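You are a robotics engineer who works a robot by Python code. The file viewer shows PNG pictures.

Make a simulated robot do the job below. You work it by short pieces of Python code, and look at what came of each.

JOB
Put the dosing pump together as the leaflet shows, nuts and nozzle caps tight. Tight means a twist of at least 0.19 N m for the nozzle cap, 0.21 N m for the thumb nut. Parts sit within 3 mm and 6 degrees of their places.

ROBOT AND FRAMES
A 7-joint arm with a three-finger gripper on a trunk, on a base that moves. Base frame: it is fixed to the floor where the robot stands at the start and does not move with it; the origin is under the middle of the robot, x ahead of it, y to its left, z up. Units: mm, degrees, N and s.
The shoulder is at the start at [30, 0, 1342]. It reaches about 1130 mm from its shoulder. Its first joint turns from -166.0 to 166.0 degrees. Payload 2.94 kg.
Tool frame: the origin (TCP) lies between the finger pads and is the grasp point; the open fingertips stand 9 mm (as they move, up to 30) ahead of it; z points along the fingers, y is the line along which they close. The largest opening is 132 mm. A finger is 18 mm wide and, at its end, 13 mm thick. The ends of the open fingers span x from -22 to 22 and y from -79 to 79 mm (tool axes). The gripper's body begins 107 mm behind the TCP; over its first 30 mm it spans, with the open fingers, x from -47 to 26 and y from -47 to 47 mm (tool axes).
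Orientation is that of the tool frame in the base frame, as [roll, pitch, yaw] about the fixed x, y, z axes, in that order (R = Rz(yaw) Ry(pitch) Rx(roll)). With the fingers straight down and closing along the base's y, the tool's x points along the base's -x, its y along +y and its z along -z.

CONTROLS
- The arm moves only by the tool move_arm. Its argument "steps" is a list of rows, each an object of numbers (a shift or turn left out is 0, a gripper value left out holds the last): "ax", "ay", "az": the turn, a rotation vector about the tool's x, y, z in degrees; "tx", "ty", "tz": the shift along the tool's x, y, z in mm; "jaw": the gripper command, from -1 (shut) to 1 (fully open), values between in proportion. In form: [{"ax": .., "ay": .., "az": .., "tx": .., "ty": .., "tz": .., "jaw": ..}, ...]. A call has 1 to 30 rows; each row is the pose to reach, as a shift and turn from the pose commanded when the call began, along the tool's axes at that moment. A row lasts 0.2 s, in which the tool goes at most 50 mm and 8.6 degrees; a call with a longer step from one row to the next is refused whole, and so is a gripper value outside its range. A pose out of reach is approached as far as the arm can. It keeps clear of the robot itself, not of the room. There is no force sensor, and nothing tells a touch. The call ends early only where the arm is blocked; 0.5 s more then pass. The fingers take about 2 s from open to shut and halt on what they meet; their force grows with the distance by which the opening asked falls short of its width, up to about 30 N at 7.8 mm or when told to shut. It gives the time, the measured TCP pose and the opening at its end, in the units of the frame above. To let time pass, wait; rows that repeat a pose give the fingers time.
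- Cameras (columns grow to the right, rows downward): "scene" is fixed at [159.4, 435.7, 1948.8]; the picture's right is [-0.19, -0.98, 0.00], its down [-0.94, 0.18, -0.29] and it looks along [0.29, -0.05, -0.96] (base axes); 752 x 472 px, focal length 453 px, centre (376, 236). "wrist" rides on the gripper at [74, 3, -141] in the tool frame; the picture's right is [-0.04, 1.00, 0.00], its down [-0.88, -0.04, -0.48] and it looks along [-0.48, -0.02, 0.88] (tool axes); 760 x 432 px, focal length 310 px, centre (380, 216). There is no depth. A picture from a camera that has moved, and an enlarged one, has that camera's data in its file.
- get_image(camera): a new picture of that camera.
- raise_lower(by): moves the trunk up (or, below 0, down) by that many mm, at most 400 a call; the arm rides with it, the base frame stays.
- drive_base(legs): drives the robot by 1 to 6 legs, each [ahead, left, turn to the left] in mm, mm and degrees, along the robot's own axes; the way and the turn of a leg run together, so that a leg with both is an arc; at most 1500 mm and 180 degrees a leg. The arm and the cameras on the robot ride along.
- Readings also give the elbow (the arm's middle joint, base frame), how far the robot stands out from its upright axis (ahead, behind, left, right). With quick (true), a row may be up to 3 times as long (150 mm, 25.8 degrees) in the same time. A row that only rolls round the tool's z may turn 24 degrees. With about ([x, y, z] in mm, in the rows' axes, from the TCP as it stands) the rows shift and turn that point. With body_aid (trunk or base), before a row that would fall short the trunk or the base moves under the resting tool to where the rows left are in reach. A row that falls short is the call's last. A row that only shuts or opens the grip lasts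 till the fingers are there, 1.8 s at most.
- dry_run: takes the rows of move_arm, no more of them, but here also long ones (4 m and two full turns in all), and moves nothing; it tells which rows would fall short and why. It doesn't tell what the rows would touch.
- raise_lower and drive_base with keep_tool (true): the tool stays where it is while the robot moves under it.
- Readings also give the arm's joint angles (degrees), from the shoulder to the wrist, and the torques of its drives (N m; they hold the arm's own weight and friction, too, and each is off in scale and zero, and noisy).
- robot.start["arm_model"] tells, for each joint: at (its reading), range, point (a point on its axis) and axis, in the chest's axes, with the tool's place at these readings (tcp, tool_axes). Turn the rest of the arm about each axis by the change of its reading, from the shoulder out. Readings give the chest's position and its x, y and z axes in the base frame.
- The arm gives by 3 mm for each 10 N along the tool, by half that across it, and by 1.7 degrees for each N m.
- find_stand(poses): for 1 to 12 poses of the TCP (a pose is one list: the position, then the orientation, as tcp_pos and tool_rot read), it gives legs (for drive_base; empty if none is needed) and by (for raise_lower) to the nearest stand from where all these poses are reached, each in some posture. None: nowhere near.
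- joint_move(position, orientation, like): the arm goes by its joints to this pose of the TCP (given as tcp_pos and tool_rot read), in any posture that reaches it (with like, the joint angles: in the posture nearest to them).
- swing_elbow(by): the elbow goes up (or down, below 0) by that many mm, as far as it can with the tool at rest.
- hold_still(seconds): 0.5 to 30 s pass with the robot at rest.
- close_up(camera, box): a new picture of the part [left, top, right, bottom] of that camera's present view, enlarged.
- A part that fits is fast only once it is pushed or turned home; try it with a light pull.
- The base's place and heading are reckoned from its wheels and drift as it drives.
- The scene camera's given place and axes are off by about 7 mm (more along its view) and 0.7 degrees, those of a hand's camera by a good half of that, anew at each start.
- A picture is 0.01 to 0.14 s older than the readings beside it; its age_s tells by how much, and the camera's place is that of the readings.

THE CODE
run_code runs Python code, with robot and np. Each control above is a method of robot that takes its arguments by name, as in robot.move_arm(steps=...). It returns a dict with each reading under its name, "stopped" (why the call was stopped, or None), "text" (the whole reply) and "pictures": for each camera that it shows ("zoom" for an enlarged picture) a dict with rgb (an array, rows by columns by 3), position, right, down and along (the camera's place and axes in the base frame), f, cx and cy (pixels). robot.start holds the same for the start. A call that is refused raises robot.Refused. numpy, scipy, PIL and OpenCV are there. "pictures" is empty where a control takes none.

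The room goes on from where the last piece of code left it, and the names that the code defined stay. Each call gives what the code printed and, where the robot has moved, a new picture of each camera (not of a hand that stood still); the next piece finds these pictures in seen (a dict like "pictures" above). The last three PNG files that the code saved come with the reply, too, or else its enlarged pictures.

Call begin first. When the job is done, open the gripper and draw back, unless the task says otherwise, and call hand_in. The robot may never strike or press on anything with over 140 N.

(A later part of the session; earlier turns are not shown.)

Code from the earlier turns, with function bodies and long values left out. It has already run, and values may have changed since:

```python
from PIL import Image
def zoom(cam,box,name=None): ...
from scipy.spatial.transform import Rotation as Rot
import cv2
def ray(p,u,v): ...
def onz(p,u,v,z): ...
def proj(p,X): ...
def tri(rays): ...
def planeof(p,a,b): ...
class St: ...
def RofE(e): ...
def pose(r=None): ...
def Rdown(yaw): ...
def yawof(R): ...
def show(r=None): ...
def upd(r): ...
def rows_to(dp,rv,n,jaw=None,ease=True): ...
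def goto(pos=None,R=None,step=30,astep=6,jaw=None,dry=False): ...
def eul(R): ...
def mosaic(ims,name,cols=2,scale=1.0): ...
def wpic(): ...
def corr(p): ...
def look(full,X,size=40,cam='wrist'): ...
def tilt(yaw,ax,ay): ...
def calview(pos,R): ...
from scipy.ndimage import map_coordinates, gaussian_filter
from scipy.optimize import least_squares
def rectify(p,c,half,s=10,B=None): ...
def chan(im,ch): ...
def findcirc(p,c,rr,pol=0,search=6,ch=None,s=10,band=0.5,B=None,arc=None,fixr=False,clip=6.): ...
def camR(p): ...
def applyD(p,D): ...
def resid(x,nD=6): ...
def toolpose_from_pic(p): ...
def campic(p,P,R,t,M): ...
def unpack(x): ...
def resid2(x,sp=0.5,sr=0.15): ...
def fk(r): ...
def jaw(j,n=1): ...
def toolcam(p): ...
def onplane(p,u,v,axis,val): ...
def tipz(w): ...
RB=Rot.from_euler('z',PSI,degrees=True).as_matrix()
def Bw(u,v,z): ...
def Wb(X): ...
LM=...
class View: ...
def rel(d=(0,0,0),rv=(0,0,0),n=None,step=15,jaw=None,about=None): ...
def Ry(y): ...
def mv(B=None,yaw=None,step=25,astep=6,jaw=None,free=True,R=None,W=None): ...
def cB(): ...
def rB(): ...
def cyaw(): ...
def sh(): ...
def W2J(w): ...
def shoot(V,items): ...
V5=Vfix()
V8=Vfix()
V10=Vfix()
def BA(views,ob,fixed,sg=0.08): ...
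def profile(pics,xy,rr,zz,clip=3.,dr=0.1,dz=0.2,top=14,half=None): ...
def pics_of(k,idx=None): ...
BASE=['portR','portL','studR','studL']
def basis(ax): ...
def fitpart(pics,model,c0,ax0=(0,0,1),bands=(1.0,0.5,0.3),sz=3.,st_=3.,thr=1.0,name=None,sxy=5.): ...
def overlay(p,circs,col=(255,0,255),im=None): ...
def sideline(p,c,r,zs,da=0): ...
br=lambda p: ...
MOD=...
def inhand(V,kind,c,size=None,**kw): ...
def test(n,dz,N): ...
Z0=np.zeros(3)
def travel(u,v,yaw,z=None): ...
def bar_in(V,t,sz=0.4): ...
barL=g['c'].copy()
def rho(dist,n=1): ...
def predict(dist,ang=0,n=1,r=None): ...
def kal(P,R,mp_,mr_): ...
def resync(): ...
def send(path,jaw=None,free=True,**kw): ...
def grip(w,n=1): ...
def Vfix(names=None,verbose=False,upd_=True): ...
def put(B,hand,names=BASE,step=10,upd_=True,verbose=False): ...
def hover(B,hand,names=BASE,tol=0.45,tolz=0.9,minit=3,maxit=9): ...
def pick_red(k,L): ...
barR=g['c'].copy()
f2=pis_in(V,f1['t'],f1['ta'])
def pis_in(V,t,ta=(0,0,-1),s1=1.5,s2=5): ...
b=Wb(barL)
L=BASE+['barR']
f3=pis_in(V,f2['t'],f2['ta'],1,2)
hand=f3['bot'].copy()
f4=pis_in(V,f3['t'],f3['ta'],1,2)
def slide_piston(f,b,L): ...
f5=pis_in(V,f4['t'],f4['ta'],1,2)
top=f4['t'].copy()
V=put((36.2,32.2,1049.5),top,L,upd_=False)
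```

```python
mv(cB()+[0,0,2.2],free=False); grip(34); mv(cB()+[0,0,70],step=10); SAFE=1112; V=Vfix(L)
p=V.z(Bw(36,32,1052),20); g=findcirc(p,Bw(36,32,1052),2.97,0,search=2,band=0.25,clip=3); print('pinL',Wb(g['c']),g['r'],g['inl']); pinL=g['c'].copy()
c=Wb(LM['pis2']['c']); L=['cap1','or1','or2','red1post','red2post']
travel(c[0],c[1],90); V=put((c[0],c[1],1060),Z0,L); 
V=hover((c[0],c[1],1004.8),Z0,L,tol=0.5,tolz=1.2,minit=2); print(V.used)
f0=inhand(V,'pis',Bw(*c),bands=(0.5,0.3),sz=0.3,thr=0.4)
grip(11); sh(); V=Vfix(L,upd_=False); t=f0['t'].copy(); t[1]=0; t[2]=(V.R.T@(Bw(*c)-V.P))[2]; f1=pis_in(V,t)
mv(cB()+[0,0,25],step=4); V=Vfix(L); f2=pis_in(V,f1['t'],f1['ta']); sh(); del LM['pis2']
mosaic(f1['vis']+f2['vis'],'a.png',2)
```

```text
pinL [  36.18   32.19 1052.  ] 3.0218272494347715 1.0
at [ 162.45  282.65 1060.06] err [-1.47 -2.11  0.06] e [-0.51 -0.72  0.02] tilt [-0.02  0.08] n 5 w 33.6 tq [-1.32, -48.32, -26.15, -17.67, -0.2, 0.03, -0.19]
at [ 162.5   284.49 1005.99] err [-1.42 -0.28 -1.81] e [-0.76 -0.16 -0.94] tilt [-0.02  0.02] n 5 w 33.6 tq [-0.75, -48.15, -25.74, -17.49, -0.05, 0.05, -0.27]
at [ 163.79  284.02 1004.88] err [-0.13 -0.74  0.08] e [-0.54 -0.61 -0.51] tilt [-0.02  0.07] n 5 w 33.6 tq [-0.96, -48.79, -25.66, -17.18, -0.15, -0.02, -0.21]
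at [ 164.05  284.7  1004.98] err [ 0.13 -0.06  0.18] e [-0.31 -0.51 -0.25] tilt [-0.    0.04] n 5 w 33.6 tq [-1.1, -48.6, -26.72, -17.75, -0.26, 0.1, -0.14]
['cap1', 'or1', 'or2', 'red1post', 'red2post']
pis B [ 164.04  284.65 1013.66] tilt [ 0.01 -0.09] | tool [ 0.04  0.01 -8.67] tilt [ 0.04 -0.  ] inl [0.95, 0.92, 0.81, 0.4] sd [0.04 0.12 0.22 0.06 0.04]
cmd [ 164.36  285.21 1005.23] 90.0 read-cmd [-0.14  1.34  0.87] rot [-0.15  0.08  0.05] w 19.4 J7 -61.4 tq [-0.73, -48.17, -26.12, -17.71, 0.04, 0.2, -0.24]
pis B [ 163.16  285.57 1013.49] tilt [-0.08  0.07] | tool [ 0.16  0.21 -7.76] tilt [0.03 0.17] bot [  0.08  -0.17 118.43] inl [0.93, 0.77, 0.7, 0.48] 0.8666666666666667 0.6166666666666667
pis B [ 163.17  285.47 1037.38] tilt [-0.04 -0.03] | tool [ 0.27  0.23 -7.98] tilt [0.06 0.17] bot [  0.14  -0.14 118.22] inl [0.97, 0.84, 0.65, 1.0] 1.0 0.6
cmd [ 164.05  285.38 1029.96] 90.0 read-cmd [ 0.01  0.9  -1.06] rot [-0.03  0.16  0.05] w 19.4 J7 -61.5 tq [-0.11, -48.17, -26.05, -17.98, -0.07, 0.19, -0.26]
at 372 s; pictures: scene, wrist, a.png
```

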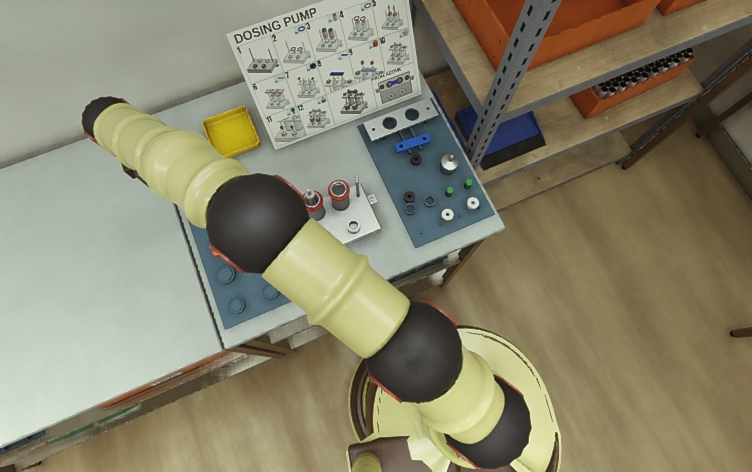

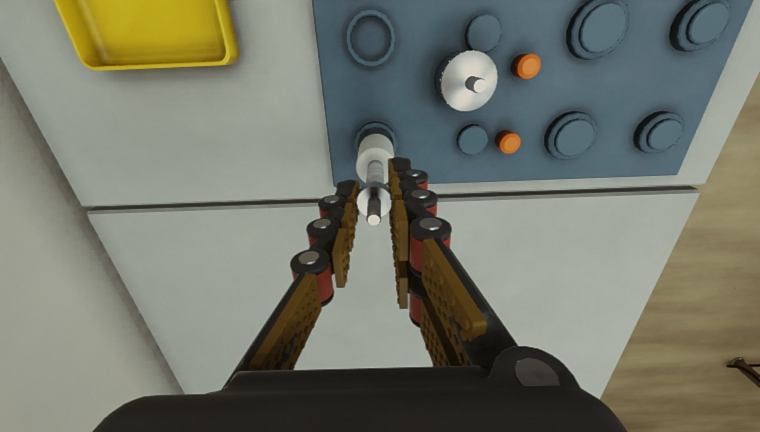

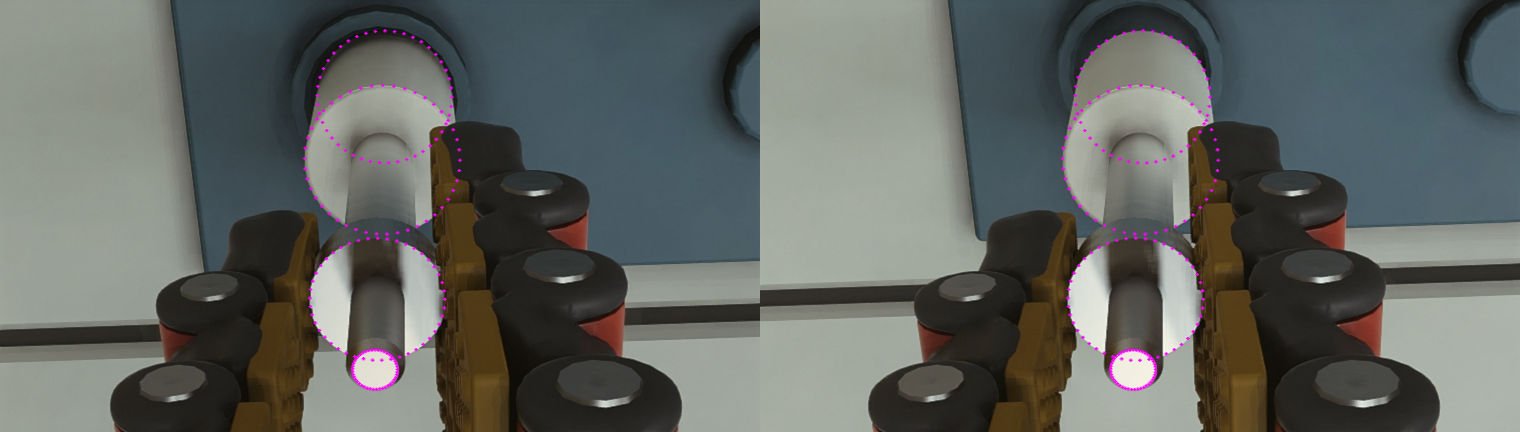

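```python
b=Wb(barR); L=BASE
mv(cB()*[1,1,0]+[0,0,1195],step=15); mv((b[0],b[1],1195),90,step=18); mv((b[0],b[1],1140),90,step=15)
hand=f2['bot'].copy(); hand[2]=118.4
V=hover((b[0],b[1],1000),hand,L,tol=0.6,maxit=5); print(V.used); f4=pis_in(V,f2['t'],f2['ta'],1,2)
def slide_piston(f,hand,b,L):
    V=hover((b[0],b[1],999.0),hand,L,tol=0.35,minit=1)
    for z in (996,992,985,975,962,950,938,930):
        s=min(997.3-z,44)/2; h=hand+f['ta']*s
        V=put((b[0],b[1],z+s),h,L,upd_=False,step=7)
        if V.err[2]>2.6: print('resistance'); return V,False
    return V,True
assert np.abs(f4['bot']-hand)[:2].max()<0.5
V,ok=slide_piston(f2,hand,b,L)
mosaic(f4['vis'],'a.png',1)
```

```text
at [  37.98  -34.06 1005.45] err [ 1.62 -1.49 -0.55] e [ 0.61 -0.82 -0.23] tilt [0.21 0.19] n 4 w 19.4 tq [-0.93, -30.69, -21.51, -16.76, -0.18, 0.03, -0.24]
at [  36.43  -32.54 1002.59] err [ 0.06  0.03 -0.41] e [ 0.32 -0.5  -0.41] tilt [0.22 0.17] n 4 w 19.4 tq [-0.96, -31.01, -21.92, -16.9, -0.2, 0.01, -0.17]
at [  35.52  -31.95 1000.3 ] err [-0.84  0.62  0.3 ] e [-0.44  0.07 -0.03] tilt [0.21 0.2 ] n 4 w 19.4 tq [-0.52, -31.36, -21.71, -16.49, -0.03, 0.01, -0.26]
at [  35.62  -32.62 1000.15] err [-0.74 -0.05  0.15] e [-0.94 -0.04  0.08] tilt [0.25 0.21] n 4 w 19.4 tq [-0.51, -30.2, -21.63, -16.85, -0.23, 0.16, -0.2]
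at [  37.23  -32.65 1000.05] err [ 0.86 -0.08  0.05] e [-0.09 -0.12  0.1 ] tilt [0.21 0.19] n 4 w 19.4 tq [-1.08, -31.26, -21.29, -16.55, -0.13, -0.06, -0.23]
['portR', 'portL', 'studR', 'studL']
pis B [  36.34  -33.29 1126.63] tilt [-0.43 -0.25] | tool [ 0.35  0.28 -8.18] tilt [0.06 0.22] bot [  0.22  -0.2  118.02] inl [0.93, 0.77, 0.38, 0.88] 0.925 0.43333333333333335
at [ 36.7  -32.11 998.33] err [ 0.33  0.46 -0.67] e [ 0.19  0.22 -0.42] tilt [0.19 0.2 ] n 4 w 19.4 tq [-0.8, -30.63, -21.89, -16.11, -0.19, 0.0, -0.27]
at [ 35.82 -33.18 997.87] err [-0.54 -0.61 -1.13] e [-0.3  -0.32 -1.15] tilt [0.23 0.2 ] n 4 w 19.4 tq [-1.2, -30.5, -21.15, -16.75, -0.25, 0.0, -0.21]
at [ 36.81 -32.81 998.96] err [ 0.45 -0.25 -0.04] e [ 0.07 -0.45 -0.89] tilt [0.23 0.21] n 4 w 19.4 tq [-1.13, -30.74, -21.45, -16.35, -0.25, 0.15, -0.07]
at [ 36.56 -32.59 999.36] err [ 0.19 -0.02  0.36] e [ 0.14 -0.37 -0.4 ] tilt [0.25 0.2 ] n 4 w 19.4 tq [-0.71, -29.6, -21.77, -17.16, -0.18, 0.13, -0.21]
at [ 36.76 -32.33 995.62] err [ 0.39  0.24 -1.03] e [ 0.09 -0.22 -0.24] tilt [0.19 0.19] n 4 w 19.4 tq [-0.49, -30.73, -21.75, -16.42, -0.06, -0.05, -0.28]
at [ 36.18 -33.15 993.35] err [-0.19 -0.58 -1.3 ] e [ 0.05 -0.13 -0.14] tilt [0.24 0.25] n 4 w 18.9 tq [-0.79, -31.36, -21.55, -16.44, -0.2, 0.02, -0.26]
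at [ 36.88 -33.12 990.72] err [ 0.52 -0.55 -0.43] e [ 0.02 -0.05 -0.05] tilt [0.17 0.22] n 4 w 18.9 tq [-1.58, -31.28, -21.3, -16.15, -0.25, -0.01, -0.19]
at [ 36.63 -32.47 986.29] err [0.27 0.1  0.14] e [ 0. -0. -0.] tilt [0.21 0.2 ] n 4 w 18.9 tq [-1.19, -31.67, -22.08, -16.16, -0.21, 0.01, -0.16]
at [ 36.24 -33.01 978.6 ] err [-0.13 -0.44 -1.05] e [ 0. -0. -0.] tilt [0.1  0.21] n 4 w 18.9 tq [-0.91, -31.83, -22.16, -15.75, -0.17, 0.09, -0.31]
at [ 36.71 -33.19 970.87] err [ 0.35 -0.62 -1.13] e [ 0. -0. -0.] tilt [0.21 0.21] n 4 w 18.9 tq [-0.67, -32.22, -21.28, -15.15, -0.3, 0.02, -0.16]
at [ 37.01 -33.18 958.95] err [ 0.64 -0.62 -1.05] e [ 0. -0. -0.] tilt [0.14 0.21] n 4 w 18.9 tq [-0.53, -32.2, -21.68, -15.15, -0.3, 0.05, -0.19]
at [ 36.61 -33.27 950.46] err [ 0.25 -0.7  -1.54] e [ 0. -0. -0.] tilt [0.14 0.19] n 4 w 18.9 tq [-1.43, -32.59, -21.67, -14.86, -0.14, 0.04, -0.19]
at 392 s; pictures: scene, wrist, a.png
```

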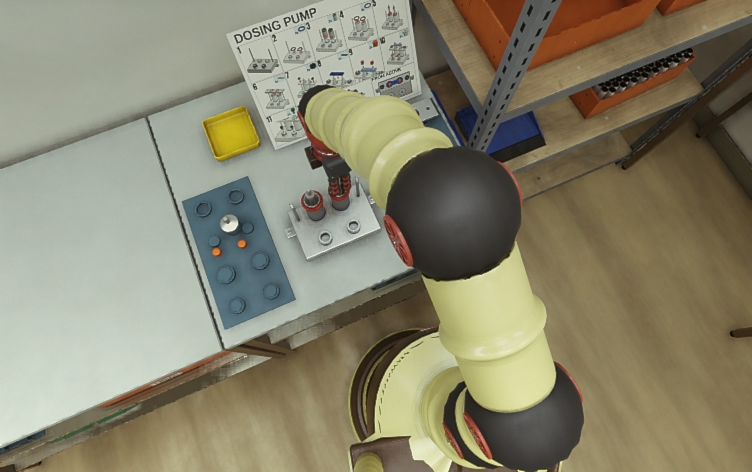

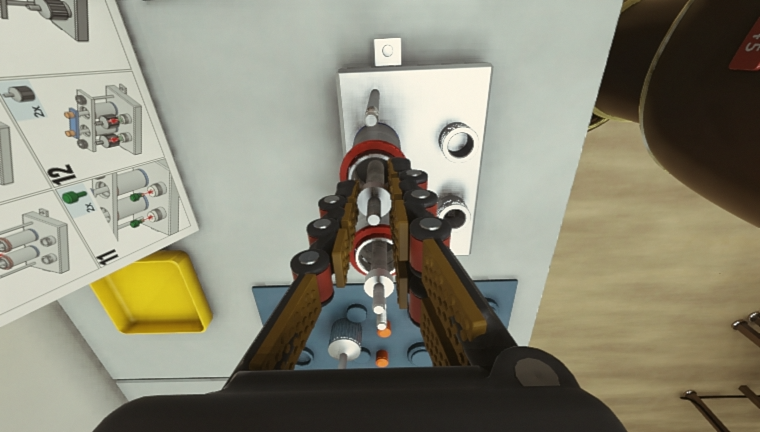

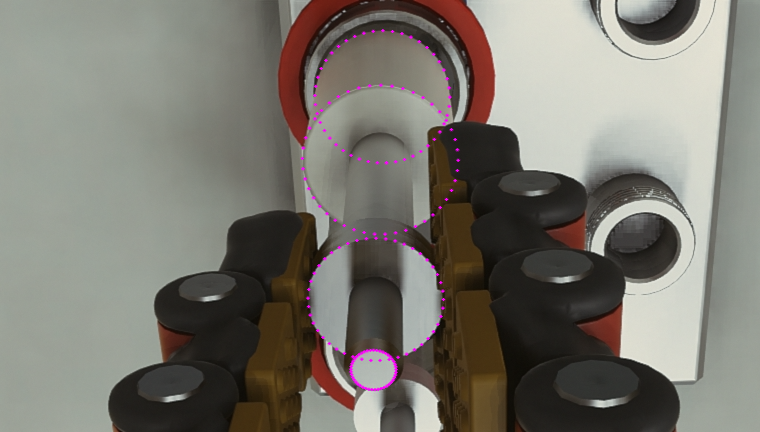

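```python
top=f2['t'].copy(); top[2]=-7.8
V=put((36.0,-31.7,1052),top,L,upd_=False); V=put((36.0,-31.7,1051),top,L,upd_=False)
mv(cB()+[0,0,1],free=False); grip(34); mv(cB()+[0,0,70],step=10); V=Vfix(L)
p=V.z(Bw(36,-32,1052),20); g=findcirc(p,Bw(36,-32,1052),2.97,0,search=2,band=0.25,clip=3); print('pinR',Wb(g['c']),g['r'],g['inl']); pinR=g['c'].copy()
mv((120,-200,1112),0); grip(70); mv((150,-265,1030),0); L=['plL','plR','yokeL','yokeR','nut2','cap2']; V=Vfix(L,True); print(V.txt())
pc=(LM['plL']['c']+LM['plR']['c'])/2
pa=V.z(pc,130,False); pb=V.z(pc+RB@[0,32,0],60,False); pcR=V.z(pc+RB@[0,-32,0],60,False); pl_=V.z(LM['plL']['c'],60,False)
print(profile([pb],pc+RB@[0,32,0],(17,22),(890,908),top=5)); print(profile([pcR],pc+RB@[0,-32,0],(17,22),(890,908),top=5))
im,n=rectify(pa,pc,110,5,RB@np.array([[0,1,0],[1,0,0],[0,0,1.]])); im=im[n-250:n+400].copy()
for k in range(-50,80,10): cv2.line(im,(0,250+5*k),(25,250+5*k),(255,0,0),1); cv2.putText(im,str(k),(28,254+5*k),0,0.4,(255,0,0),1)
Image.fromarray(im).save('a.png'); mosaic([pb,pl_],'b.png')
```

```text
at [  35.98  -32.8  1052.08] err [-0.02 -1.1   0.08] e [ 0. -0. -0.] tilt [0.22 0.2 ] n 4 w 18.9 tq [-1.05, -30.17, -20.76, -14.65, -0.13, -0.05, -0.26]
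at [  36.03  -32.52 1052.06] err [ 0.03 -0.82  1.06] e [ 0. -0. -0.] tilt [0.21 0.13] n 4 w 18.9 tq [-1.57, -28.79, -19.58, -13.69, -0.06, -0.08, -0.12]
pinR [  36.43  -32.22 1052.  ] 2.9986242777363095 0.9666666666666667
  miss plL (np.float64(4.76), np.float64(0.18), np.float64(0.3))
  miss plR (np.float64(4.95), np.float64(0.2), np.float64(0.21))
  miss cap2 None
  fix ['yokeL', 'yokeR', 'nut2'] e [-0.18  0.38 -0.96  0.03 -0.    0.03] maxres 0.4
B [ 147.53 -263.68 1030.76] yaw 0.07 tilt [-0.14 -0.05]
[(906.0, 19.4, 3.18), (900.6, 17.5, 1.41), (898.2, 18.6, 1.16), (897.2, 19.0, 1.16), (890.8, 21.9, 0.66)]
[(906.2, 19.3, 3.07), (904.0, 17.0, 0.23), (900.6, 17.5, 1.36), (897.2, 19.1, 1.25), (891.2, 21.9, 0.6)]
at 402 s; pictures: scene, wrist, a.png, b.png
```

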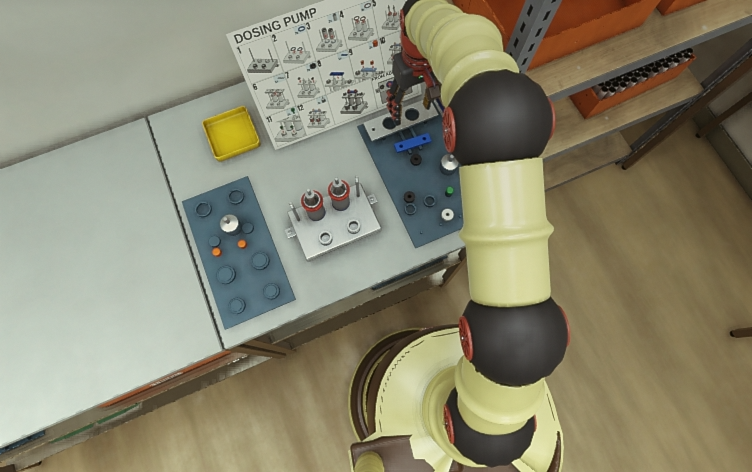

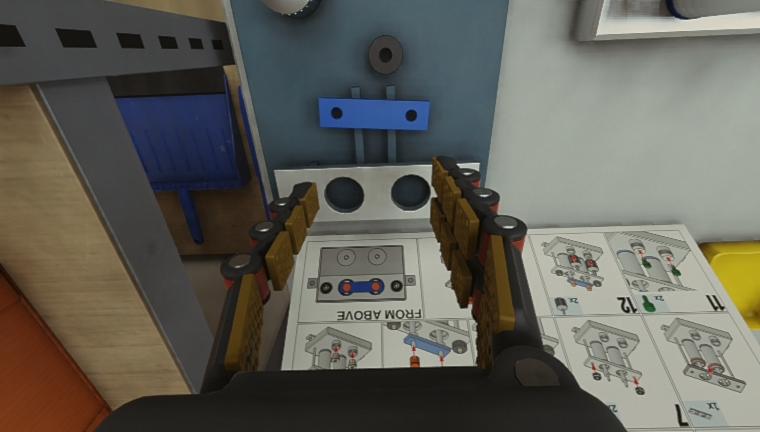

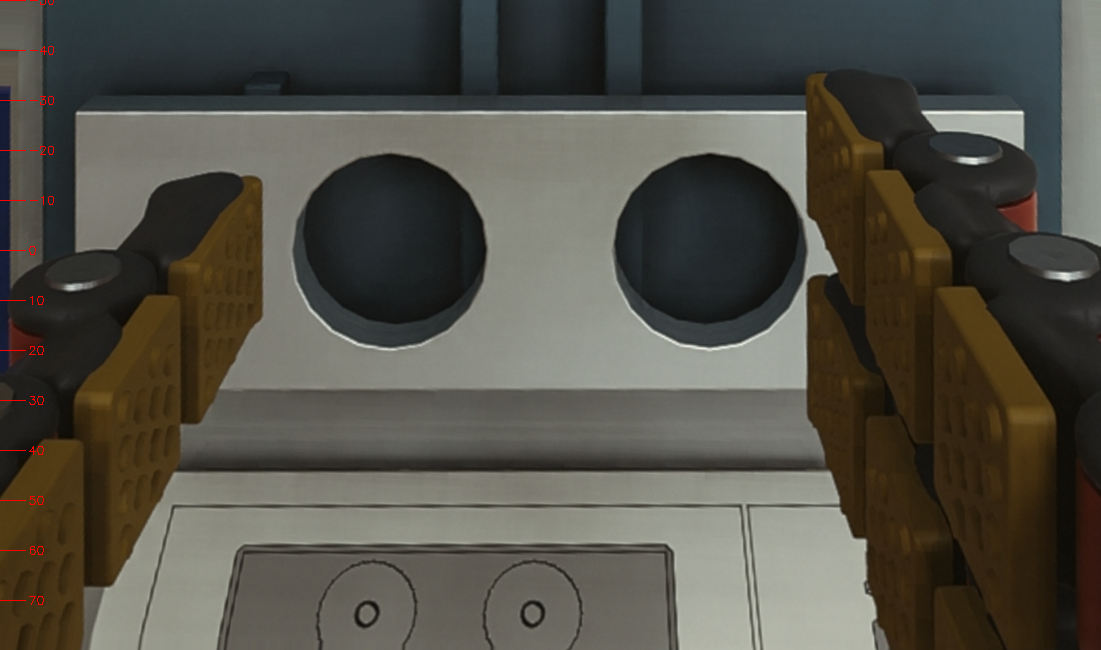

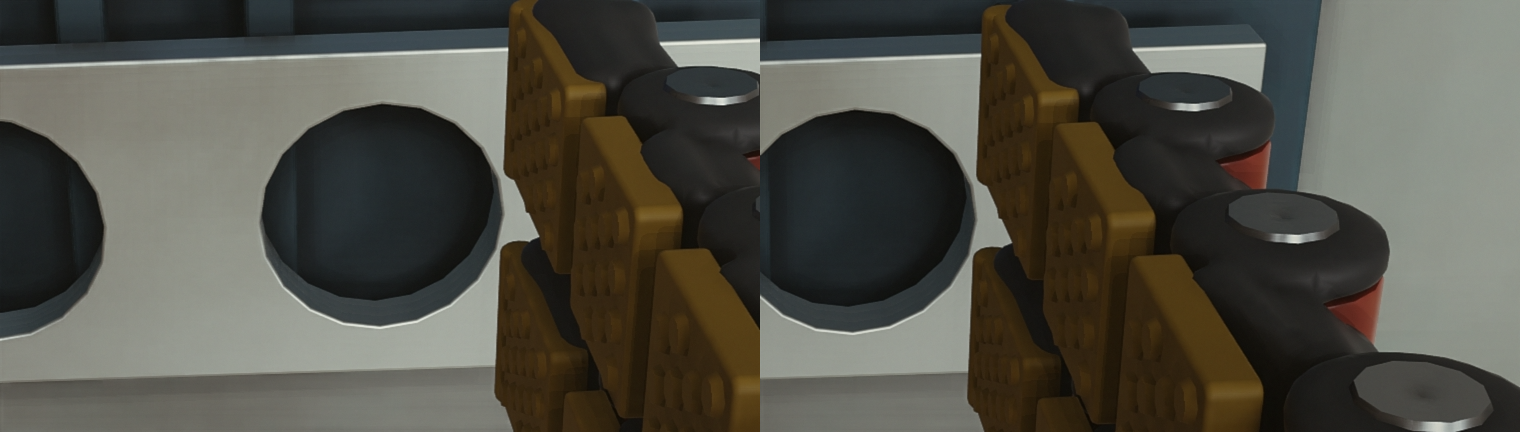

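```python
LM['pinL']=dict(c=pinL,r=2.99,pol=0,s=0.1,band=0.25); LM['pinR']=dict(c=pinR,r=2.99,pol=0,s=0.1,band=0.25)
Xl,e=tri([ray(V5.cam(),260,362),ray(V8.cam(),272,316.5)]); print('leaflet',Wb(Xl),e)
LM['bigL']=dict(c=pc+RB@[0,32,0],r=19.37,pol=1,s=0.1); LM['bigR']=dict(c=pc+RB@[0,-32,0],r=19.37,pol=1,s=0.1)
c=Wb(pc); print(c,Wb(LM['plL']['c']),Wb(LM['plR']['c']))
assert Wb(Xl)[0]>249+0.4*(Xl[2]-884)
mv((150,-265,1050),-90); grip(67); L=['plL','plR','yokeL','yokeR','nut2','nut1']
V=put((c[0],c[1],1000),Z0,L); V=put((c[0],c[1],950),Z0,L,step=15); print(V.used,V.txt()); sh()
mosaic([V.z(pc,120,False)],'a.png',1)
```

```text
leaflet [ 260.44 -332.58  993.37] [4.397950631193326, 4.397950631193309]
[ 191.88 -264.67  905.98] [ 191.83 -186.72  906.07] [ 191.93 -342.61  905.9 ]
Traceback (most recent call last):
  File "code66", line 6, in <module>
    assert Wb(Xl)[0]>249+0.4*(Xl[2]-884)
           ^^^^^^^^^^^^^^^^^^^^^^^^^^^^^
AssertionError
at 402 s; pictures: none, as the robot has not moved
```

```python
sift=cv2.SIFT_create(); 
def kp(p):
    g=cv2.resize(cv2.cvtColor(p['rgb'],cv2.COLOR_RGB2GRAY),None,fx=2,fy=2,interpolation=cv2.INTER_CUBIC); k,d=sift.detectAndCompute(g,None); return np.array([q.pt for q in k])/2+0.25,d
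pts=[]
for A,Bq in[(V.cam(),V8.cam()),(V8.cam(),V5.cam()),(V.cam(),V5.cam()),(V8.cam(),V10.cam())]:
    ka,da=kp(A);kb,db=kp(Bq)
    for m,n in cv2.BFMatcher().knnMatch(da,db,k=2):
        if m.distance<0.8*n.distance:
            Xp,e=tri([ray(A,*ka[m.queryIdx]),ray(Bq,*kb[m.trainIdx])]); b_=Wb(Xp)
            if e[0]<0.5 and 240<b_[0]<500 and 880<b_[2]<1250 and -380<b_[1]<80: pts.append(b_)
pts=np.array(pts); print(len(pts))
s=least_squares(lambda q:pts[:,0]-q[0]-q[1]*(pts[:,2]-884)-q[2]*(pts[:,1]+265),[250,0.5,0],loss='cauchy',f_scale=2); print(s.x,np.median(np.abs(s.fun)),pts[:,2].max())
```

```text
742
[247.53   0.58   0.  ] 0.9454552865405055 1047.2550665103024
at 402 s; pictures: none, as the robot has not moved
```

```python
mv((130,-265,1050),0); mv((130,-265,1050),-90); grip(67); L=['plL','plR','yokeL','yokeR','nut2','nut1']
V=put((c[0],c[1],1010),Z0,L,step=20); V=put((c[0],c[1],950),Z0,L,step=15); print(V.used,V.txt()); sh()
mosaic([V.z(pc,120,False)],'a.png',1)
```

```text
at [ 192.14 -264.61 1009.89] err [ 0.26  0.06 -0.11] e [ 0.12  0.03 -0.05] tilt [-0.09  0.42] n 5 w 66.2 tq [-0.77, -46.24, -25.23, -16.79, 0.02, -0.07, -0.27]
at [ 193.29 -264.78  950.36] err [ 1.41 -0.11  0.36] e [ 0.75 -0.06  0.19] tilt [0.08 0.34] n 5 w 66.2 tq [-0.42, -47.58, -24.99, -16.09, -0.1, -0.1, -0.27]
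['plL', 'plR', 'yokeL', 'nut2', 'nut1'] B [ 193.29 -264.78  950.36] yaw -90.07 tilt [0.08 0.34]
cmd [ 192.52 -264.72  950.16] -90.1 read-cmd [-0.27 -0.67  0.44] rot [-0.04 -0.21 -0.  ] w 66.2 J7 73.9 tq [-0.42, -47.58, -24.99, -16.09, -0.1, -0.1, -0.27]
at 410 s; pictures: scene, wrist, a.png
```

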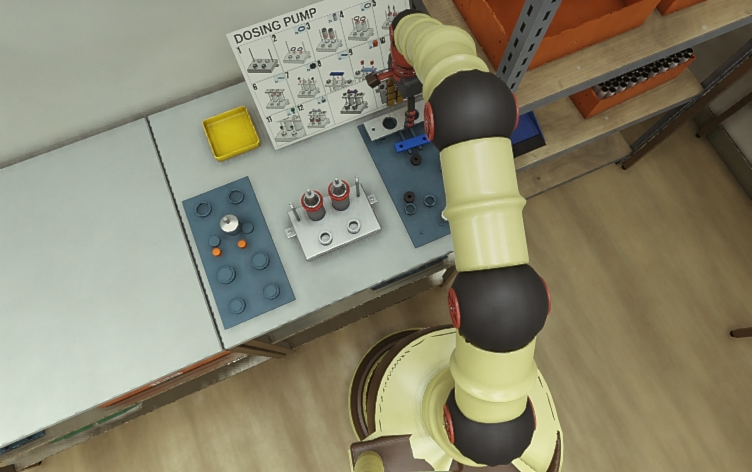

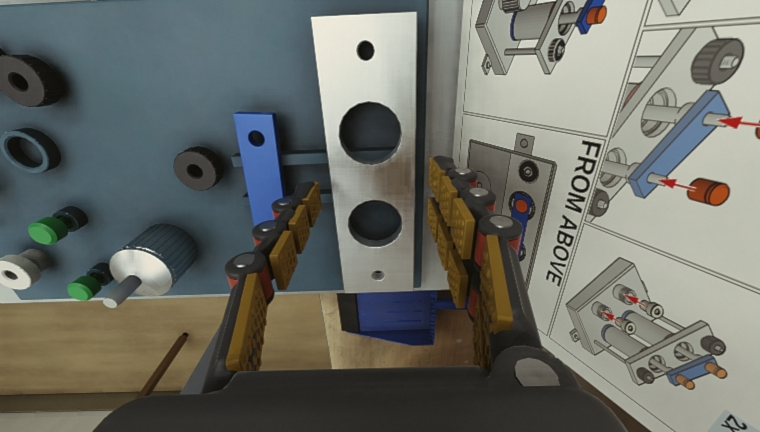

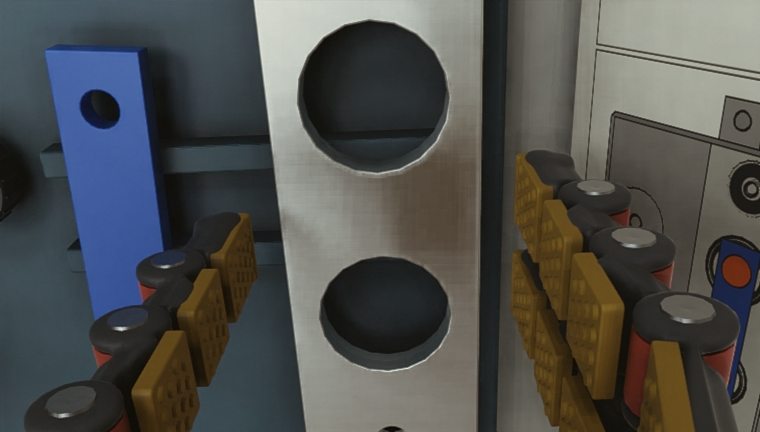

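```python
def fitbody(V,model,c0,B0,bands=(1.0,0.5,0.3),thr=1.0,sz=1.,pics=None):
    """model: circles dict(o=offset,r,pol,ch); 6-dof fit, own close-up per circle"""
    c0=np.array(c0,float); x=np.zeros(6)
    geo=lambda x:(c0+x[:3],Rot.from_rotvec(x[3:],degrees=True).as_matrix()@B0)
    ps=[V.z(c0+B0@m['o'],2.3*m['r']+8) for m in model]; Gs=[None if p is None else gaussian_filter(chan(p['rgb'],m.get('ch')),1.0) for p,m in zip(ps,model)]
    th=np.radians(np.arange(0,360,4.)); e=np.stack([np.cos(th),np.sin(th),0*th],-1)
    for band in bands:
        c,B=geo(x); data=[]
        for p,G,m in zip(ps,Gs,model):
            if p is None: continue
            L=e*m['r']+m['o']; Xw=c+L@B.T; uv=proj(p,Xw); tg=proj(p,Xw+0.1*np.cross([0,0,1.],e)@B.T)-uv; tg/=np.linalg.norm(tg,axis=1,keepdims=True)
            nr=np.stack([tg[:,1],-tg[:,0]],1); nr*=np.sign(((proj(p,Xw+0.1*e@B.T)-uv)*nr).sum(1))[:,None]
            ppm=p['f']/((Xw.mean(0)-p['position'])@p['along']); d=np.arange(-band*ppm-1,band*ppm+1.01,0.25); S=uv[:,None]+d[None,:,None]*nr[:,None]-0.5
            g=gaussian_filter(np.gradient(map_coordinates(G,[S[...,1],S[...,0]],order=1,mode='nearest'),0.25,axis=1),(0,1.5)); g=g*m['pol'] if m.get('pol') else np.abs(g)
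            i=g.argmax(1); ok=(i>2)&(i<len(d)-3)&(g[np.arange(len(th)),i]>thr)&(uv[:,0]>3)&(uv[:,0]<757)&(uv[:,1]>3)&(uv[:,1]<429)
            if ok.sum(): data.append((p,L[ok],(uv+d[i][:,None]*nr)[ok],nr[ok],ppm,m.get('s',0.07)))
        def Fs(x):
            c,B=geo(x); return [((proj(p,c+L@B.T)-q)*nr).sum(1)/ppm for p,L,q,nr,ppm,s in data]
        def F2(x):
            r=np.concatenate([a/dd[5] for a,dd in zip(Fs(x),data)]); return np.r_[np.sign(r)*np.sqrt(np.log1p(r*r/sc**2))*sc*0.35,x[:2]/5,x[2]/sz,x[3:]/3]
        sc=max(1.5,band*3); s=least_squares(F2,x+1e-4); x=s.x
    c,B=geo(x); f=dict(c=c,B=B,inl=[round(float((np.abs(a)<0.17).sum()/len(th)),2) for a in Fs(x)],sd=np.sqrt(np.diag(np.linalg.inv(s.jac.T@s.jac))))
    f['vis']=[overlay(p,[(c+B@m['o'],m['r'],B)]) for p,m in zip(ps,model) if p is not None]; f['t']=V.R.T@(c-V.P); f['tB']=V.R.T@B
    f['rot']=Rot.from_matrix(RB.T@B).as_rotvec(degrees=True)
    print('body B',Wb(c),'rot',f['rot'],'| tool',f['t'],'inl',f['inl'],'sd',f['sd']); return f
MPL=[dict(o=np.array([0,v_,0.]),r=r_,pol=1,s=s_) for v_,r_,s_ in((78,4.91,0.06),(32,19.37,0.14),(-32,19.37,0.14),(-78,4.91,0.06))]
L=['yokeL','yokeR','nut2','nut1','cap2','gr1']
V=hover((c[0],c[1],926.3),Z0,L+['plL','plR'],tol=0.6,tolz=0.7,minit=2); f0=fitbody(V,MPL,pc,RB)
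grip(46); sh(); V=Vfix(L,upd_=False); f1=fitbody(V,MPL,f0['c'],f0['B'],bands=(2,1,0.5,0.3))
mv(cB()+[0,0,20],step=4); V=Vfix(L); f2=fitbody(V,MPL,V.P+V.R@f1['t'],V.R@f1['tB'],bands=(1.5,0.8,0.5,0.3)); sh()
mosaic(f2['vis'],'a.png',2,0.7)
```

```text
at [ 192.17 -266.26  929.68] err [ 0.29 -1.59  0.38] e [ 0.21 -1.04  0.25] tilt [0.02 0.27] n 6 w 66.2 tq [-0.41, -47.41, -25.35, -15.98, -0.14, -0.17, -0.25]
at [ 192.64 -264.62  925.97] err [ 0.76  0.05 -0.33] e [ 0.7  -0.58 -0.1 ] tilt [0.05 0.23] n 5 w 66.2 tq [-0.77, -48.21, -25.09, -15.5, -0.14, -0.13, -0.28]
at [ 192.   -264.54  925.84] err [ 0.12  0.13 -0.46] e [ 0.62 -0.34 -0.43] tilt [0.09 0.25] n 6 w 66.2 tq [-0.72, -48.24, -24.73, -16.07, -0.09, -0.15, -0.3]
body B [ 191.88 -264.92  905.57] rot [-0.05  0.05 -0.09] | tool [-0.48 -0.15 20.27] inl [0.46, 0.48, 0.73, 0.72] sd [0.03 0.04 0.18 0.16 0.55 0.02]
cmd [ 191.38 -264.21  926.29] -90.1 read-cmd [-0.06 -1.69 -0.09] rot [-0.09 -0.07  0.01] w 55.5 J7 73.9 tq [-0.73, -46.51, -25.21, -15.16, 0.26, 0.32, -0.25]
body B [ 191.42 -264.56  906.32] rot [ 0.21  0.18 -0.08] | tool [ 0.08 -0.34 19.35] inl [0.53, 0.69, 0.83, 0.72] sd [0.03 0.03 0.14 0.15 0.53 0.02]
body B [ 191.52 -263.25  927.1 ] rot [ 0.03  0.13 -0.14] | tool [-0.32 -0.37 20.11] inl [0.43, 0.49, 0.74, 0.68] sd [0.03 0.04 0.18 0.16 0.57 0.02]
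cmd [ 191.5  -263.9   946.53] -90.1 read-cmd [ 0.25 -0.97  0.37] rot [-0.08 -0.16  0.02] w 55.5 J7 74.0 tq [-0.7, -48.32, -26.86, -17.46, -0.14, 0.0, -0.22]
at 415 s; pictures: scene, wrist, a.png
```

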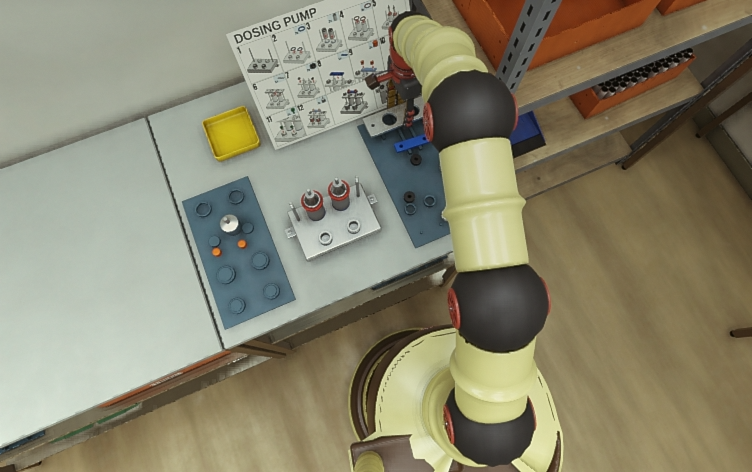

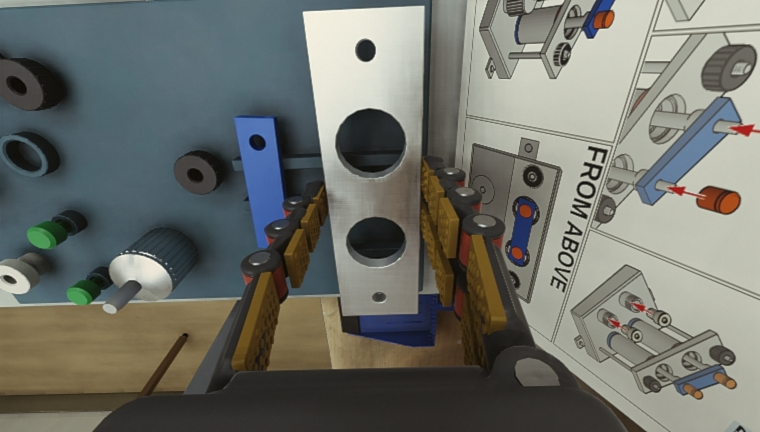

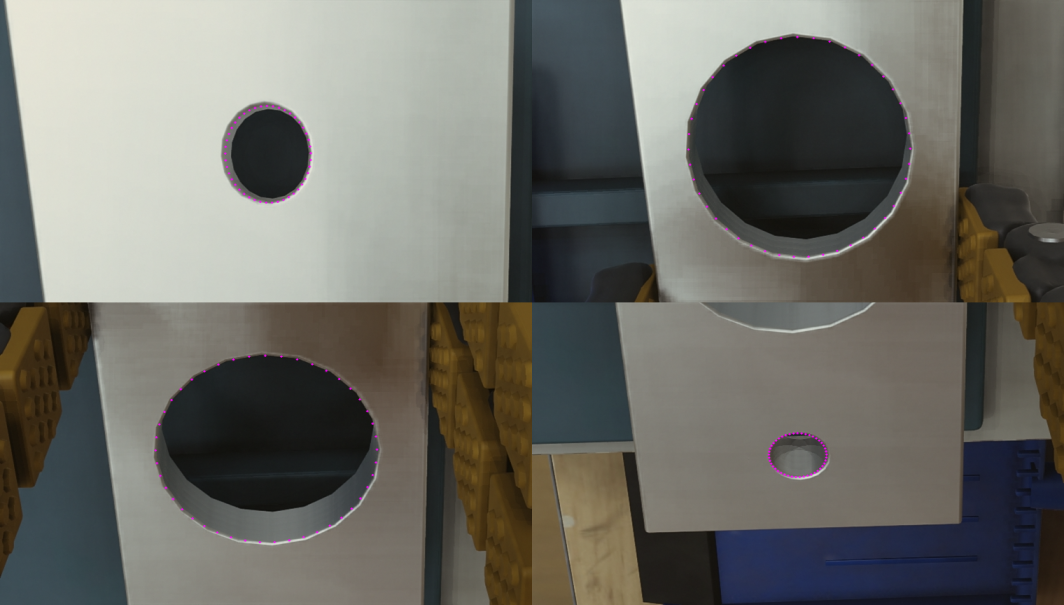

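```python
for k in('plL','plR','bigL','bigR'): del LM[k]
mv((185,-264,1120),step=18); mv((36,0,1120),-90,step=20)
L=['portR','portL']; V=Vfix(L,True); f3=fitbody(V,MPL,V.P+V.R@f2['t'],V.R@f2['tB'],bands=(0.5,0.3),sz=0.3)
hand=f2['t']-10*f2['tB'][:,2]; print(hand)
V=put((36,0,1060),hand,L,step=15); V=put((36,0,1040),hand,L,step=6)
V=put((36,0,1030),hand,L,step=6); f4=fitbody(V,MPL,V.P+V.R@f2['t'],V.R@f2['tB'],bands=(0.5,0.3),sz=0.3)
mosaic(f4['vis'],'a.png',2,0.8)
```

```text
fix ['portR', 'portL'] e [ 0.38 -0.59  0.01 -0.04 -0.03  0.02] maxres 0.9
body B [  34.1    -0.41 1100.42] rot [ 0.    0.9  -0.16] | tool [-0.15 -0.3  19.89] inl [0.46, 0.44, 0.38, 0.8] sd [0.03 0.04 0.16 0.18 0.62 0.02]
[-0.36 -0.4  30.11]
at [  35.51   -0.07 1060.77] err [-0.49 -0.07  0.77] e [-0.26 -0.09  0.37] tilt [0.15 0.34] n 2 w 55.5 tq [-0.4, -32.67, -22.91, -16.3, -0.13, -0.14, -0.31]
at [  36.39   -1.23 1039.33] err [ 0.39 -1.23 -0.67] e [ 0.21 -0.79 -0.4 ] tilt [0.15 0.29] n 2 w 55.5 tq [-1.55, -32.05, -23.45, -16.68, -0.22, -0.05, -0.21]
at [  35.8     0.2  1028.52] err [-0.2   0.2  -1.48] e [-0.08  0.03 -0.93] tilt [0.03 0.27] n 1 w 55.5 tq [-1.21, -34.29, -23.21, -16.15, -0.16, -0.1, -0.13]
body B [  35.89    0.38 1038.78] rot [ 0.1   0.64 -0.12] | tool [-0.13 -0.31 19.84] inl [0.43, 0.48, 0.58, 0.8] sd [0.03 0.04 0.15 0.16 0.58 0.02]
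at 424 s; pictures: scene, wrist, a.png
```

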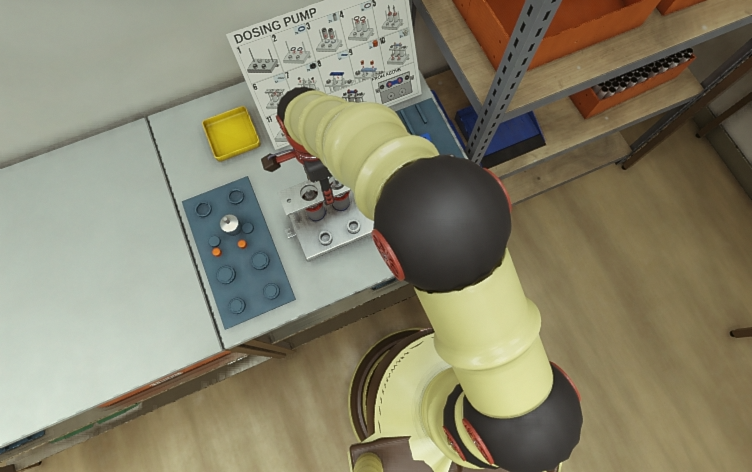

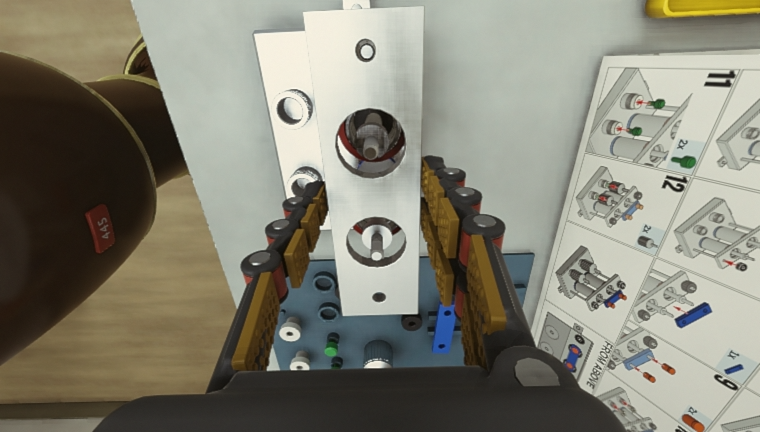

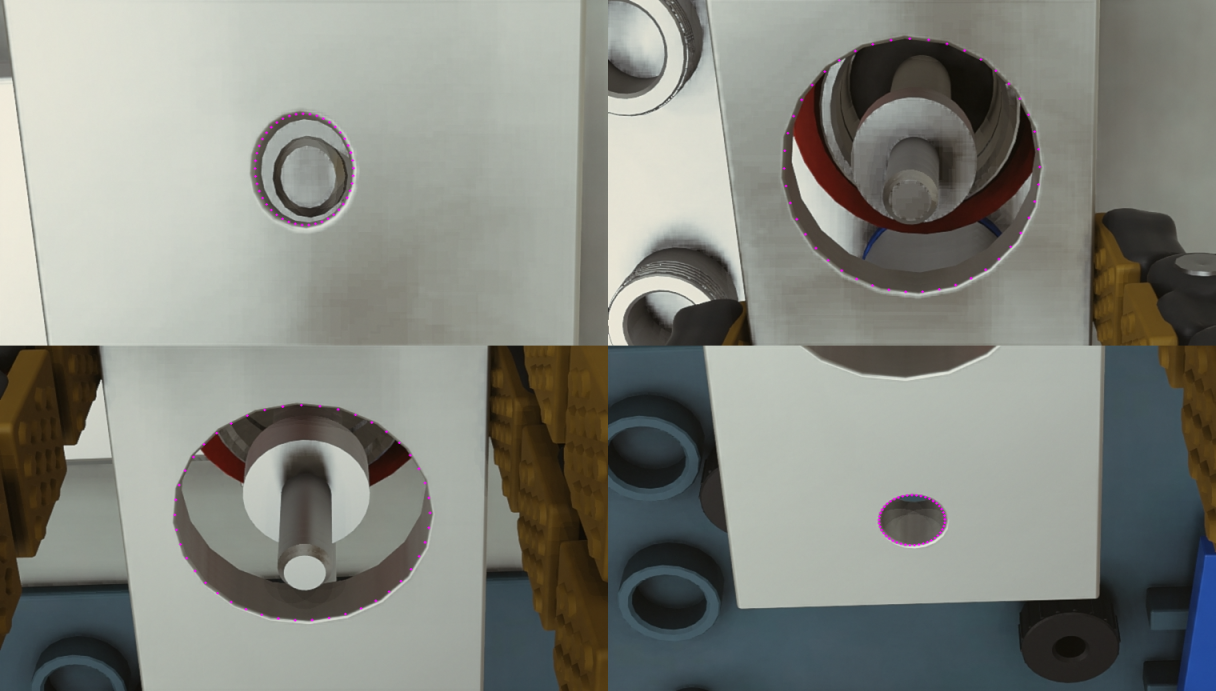

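```python
hand=np.array([-0.25,-0.35,29.95]); L=['portL','pinR','studL','pinL']
V=hover((36,0,1026),hand,L,tol=0.4,minit=1); print(V.used,V.txt())
for z in (1021.5,1015,1006,1001):
    V=put((36.1,0,z),hand,L,upd_=z>1020)
    if V.err[2]>2.5: print('resistance'); break
f5=fitbody(V,MPL[1:3],V.P+V.R@f2['t'],V.R@f2['tB'],bands=(0.5,0.3),sz=0.3)
mosaic(f5['vis'],'a.png',2,0.8)
```

```text
at [  35.74    0.95 1024.71] err [-0.26  0.95 -1.29] e [-0.19  0.78 -1.55] tilt [-0.03  0.13] n 4 w 55.5 tq [-0.95, -34.05, -23.25, -15.68, -0.19, -0.02, -0.25]
at [  37.09    0.16 1025.5 ] err [ 1.09  0.16 -0.5 ] e [ 0.75  0.62 -1.37] tilt [-0.    0.16] n 4 w 55.5 tq [-1.13, -32.61, -23.31, -16.21, -0.21, 0.05, -0.13]
at [  36.19    0.3  1025.37] err [ 0.19  0.3  -0.63] e [ 0.72  0.71 -1.53] tilt [0.   0.13] n 4 w 55.5 tq [-1.12, -33.93, -23.38, -16.1, -0.11, -0.13, -0.16]
['portL', 'pinR', 'studL', 'pinL'] B [  36.53    0.48 1055.32] yaw -90.10 tilt [0.   0.13]
at [  35.86    0.57 1021.77] err [-0.24  0.57  0.27] e [ 0.26  0.89 -0.7 ] tilt [-0.01  0.14] n 4 w 55.5 tq [-0.6, -32.4, -22.88, -15.89, -0.18, -0.07, -0.25]
at [  35.84    0.3  1014.15] err [-0.26  0.3  -0.85] e [ 0.15  0.54 -0.42] tilt [-0.05  0.13] n 4 w 55.5 tq [-1.11, -34.02, -22.29, -15.39, -0.08, -0.19, -0.12]
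at [  36.29    0.06 1005.14] err [ 0.19  0.06 -0.86] e [ 0.05  0.16 -0.13] tilt [-0.03  0.13] n 4 w 55.5 tq [-0.71, -34.34, -22.75, -15.4, -0.19, -0.08, -0.19]
at [ 36.66  -0.12 999.86] err [ 0.56 -0.12 -1.14] e [ 0.03  0.1  -0.08] tilt [-0.09  0.14] n 4 w 55.5 tq [-0.7, -34.74, -22.91, -15.32, -0.25, -0.1, -0.18]
body B [  36.65    0.15 1010.16] rot [-0.22  0.57  0.01] | tool [ 0.05 -0.37 19.65] inl [0.46, 0.52] sd [0.06 0.1  0.25 0.38 0.72 0.11]
at 428 s; pictures: scene, wrist, a.png
```

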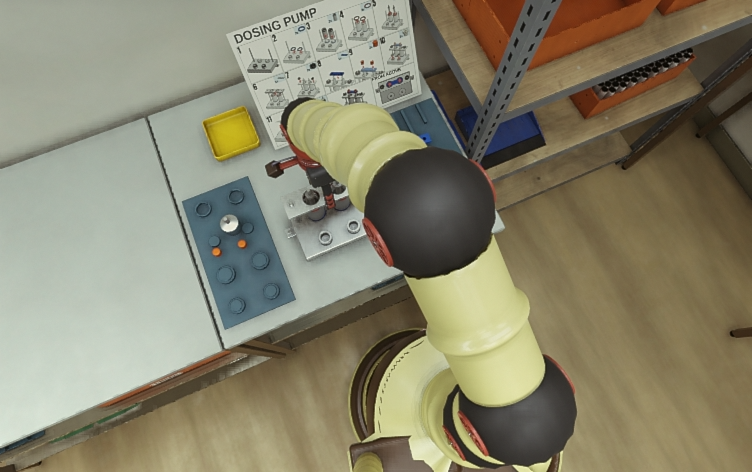

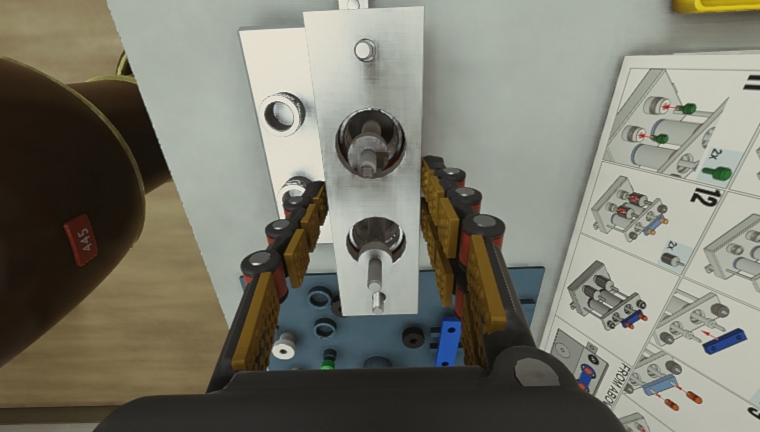

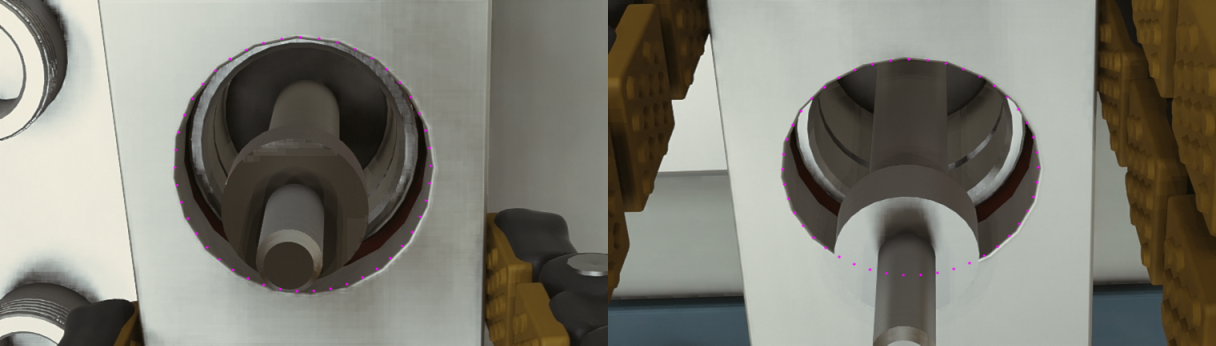

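```python
for z in (998.6,996,993.5,991):
    V=put((36.1,0,z+0.5),hand,L,upd_=False)
    if V.err[2]>2.3: print('resistance'); break
f5=fitbody(V,MPL[1:3],V.P+V.R@f2['t'],V.R@f2['tB'],bands=(0.5,0.3),sz=0.3)
mosaic(f5['vis'],'a.png',2,0.8)
```

```text
at [ 36.31   0.2  997.61] err [ 0.21  0.2  -1.49] e [ 0.02  0.06 -0.05] tilt [-0.06  0.13] n 4 w 55.5 tq [-0.36, -34.8, -23.38, -15.78, -0.11, -0.19, -0.22]
at [ 36.66   0.49 996.16] err [ 0.56  0.49 -0.34] e [ 0.01  0.03 -0.03] tilt [-0.03  0.13] n 4 w 55.5 tq [-1.1, -33.71, -22.87, -15.91, -0.14, -0.29, -0.2]
at [ 36.66  -0.11 993.56] err [ 0.56 -0.11 -0.44] e [ 0.01  0.02 -0.02] tilt [0.   0.14] n 4 w 55.5 tq [-0.49, -34.17, -23.86, -16.93, -0.22, -0.51, -0.22]
at [ 36.65  -0.05 991.74] err [ 0.55 -0.05  0.24] e [ 0.    0.01 -0.01] tilt [0.04 0.14] n 4 w 55.5 tq [-0.96, -33.31, -22.72, -15.9, -0.06, -0.47, -0.26]
body B [  36.6     0.22 1001.89] rot [-0.49  0.05 -0.02] | tool [ 0.05 -0.39 19.8 ] inl [0.43, 0.56] sd [0.06 0.1  0.26 0.36 0.73 0.11]
at 430 s; pictures: scene, wrist, a.png
```

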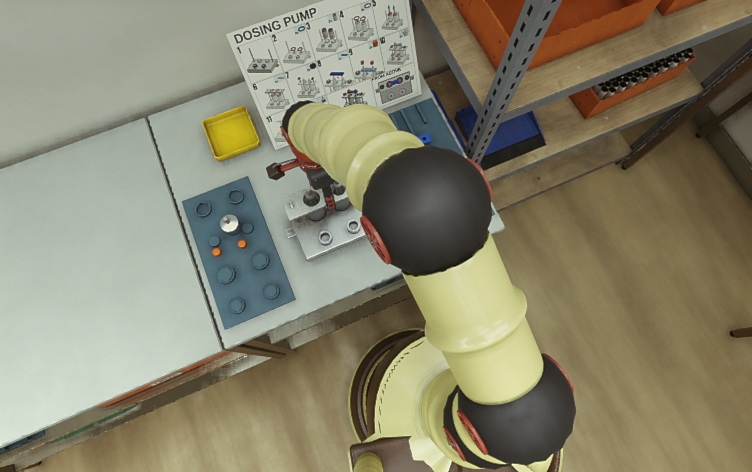

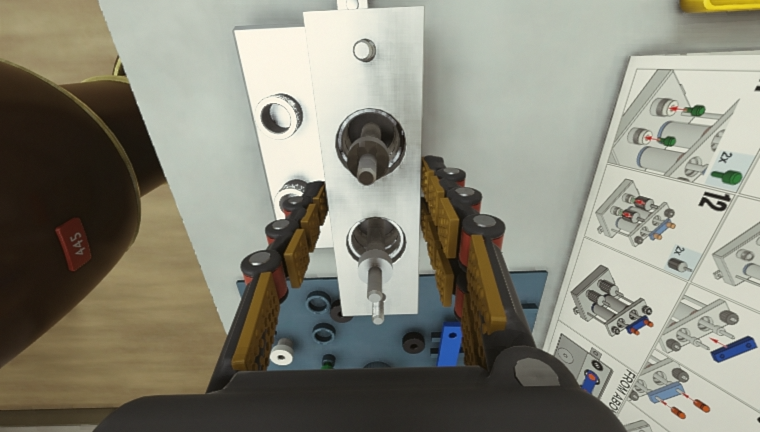

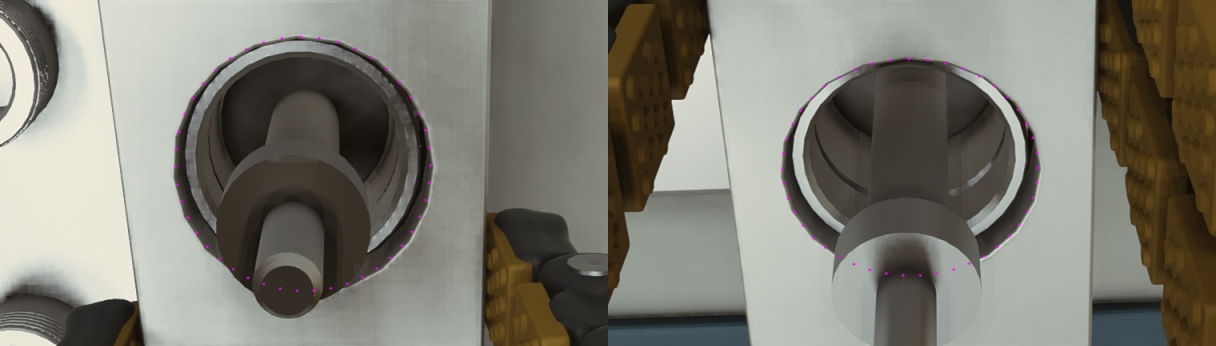

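```python
V=put((36.1,0,990),hand,L,upd_=False); mv(cB()+[0,0,1.5],free=False); grip(68); mv(cB()+[0,0,90],step=10)
mv((-20,0,1112),0); mv((-70,0,1040),0); V=Vfix(BASE+['pinL','pinR'],True)
f=fitbody(V,MPL[1:3],Bw(36.5,0,1002),RB,bands=(0.8,0.5,0.3))
p=V.z(Bw(36,0,980),130,False); mosaic([p],'a.png',1,1.6)
```

```text
at [ 36.66   0.04 991.69] err [0.56 0.04 1.69] e [ 0.    0.01 -0.01] tilt [-0.02  0.14] n 4 w 55.5 tq [-1.14, -30.48, -21.03, -14.91, -0.01, -0.49, -0.16]
  miss studR (np.float64(2.92), np.float64(0.31), np.float64(0.32))
  miss studL (np.float64(3.02), np.float64(0.19), np.float64(0.23))
  fix ['portR', 'portL', 'pinL', 'pinR'] e [-0.15 -0.21 -0.51  0.   -0.08 -0.03] maxres 1.7
body B [  36.93    0.22 1001.76] rot [-0.04 -0.18  0.01] | tool [-107.47   -0.13   39.08] inl [0.8, 0.81] sd [0.25 0.08 0.26 0.27 0.29 0.27]
at 439 s; pictures: scene, wrist, a.png
```

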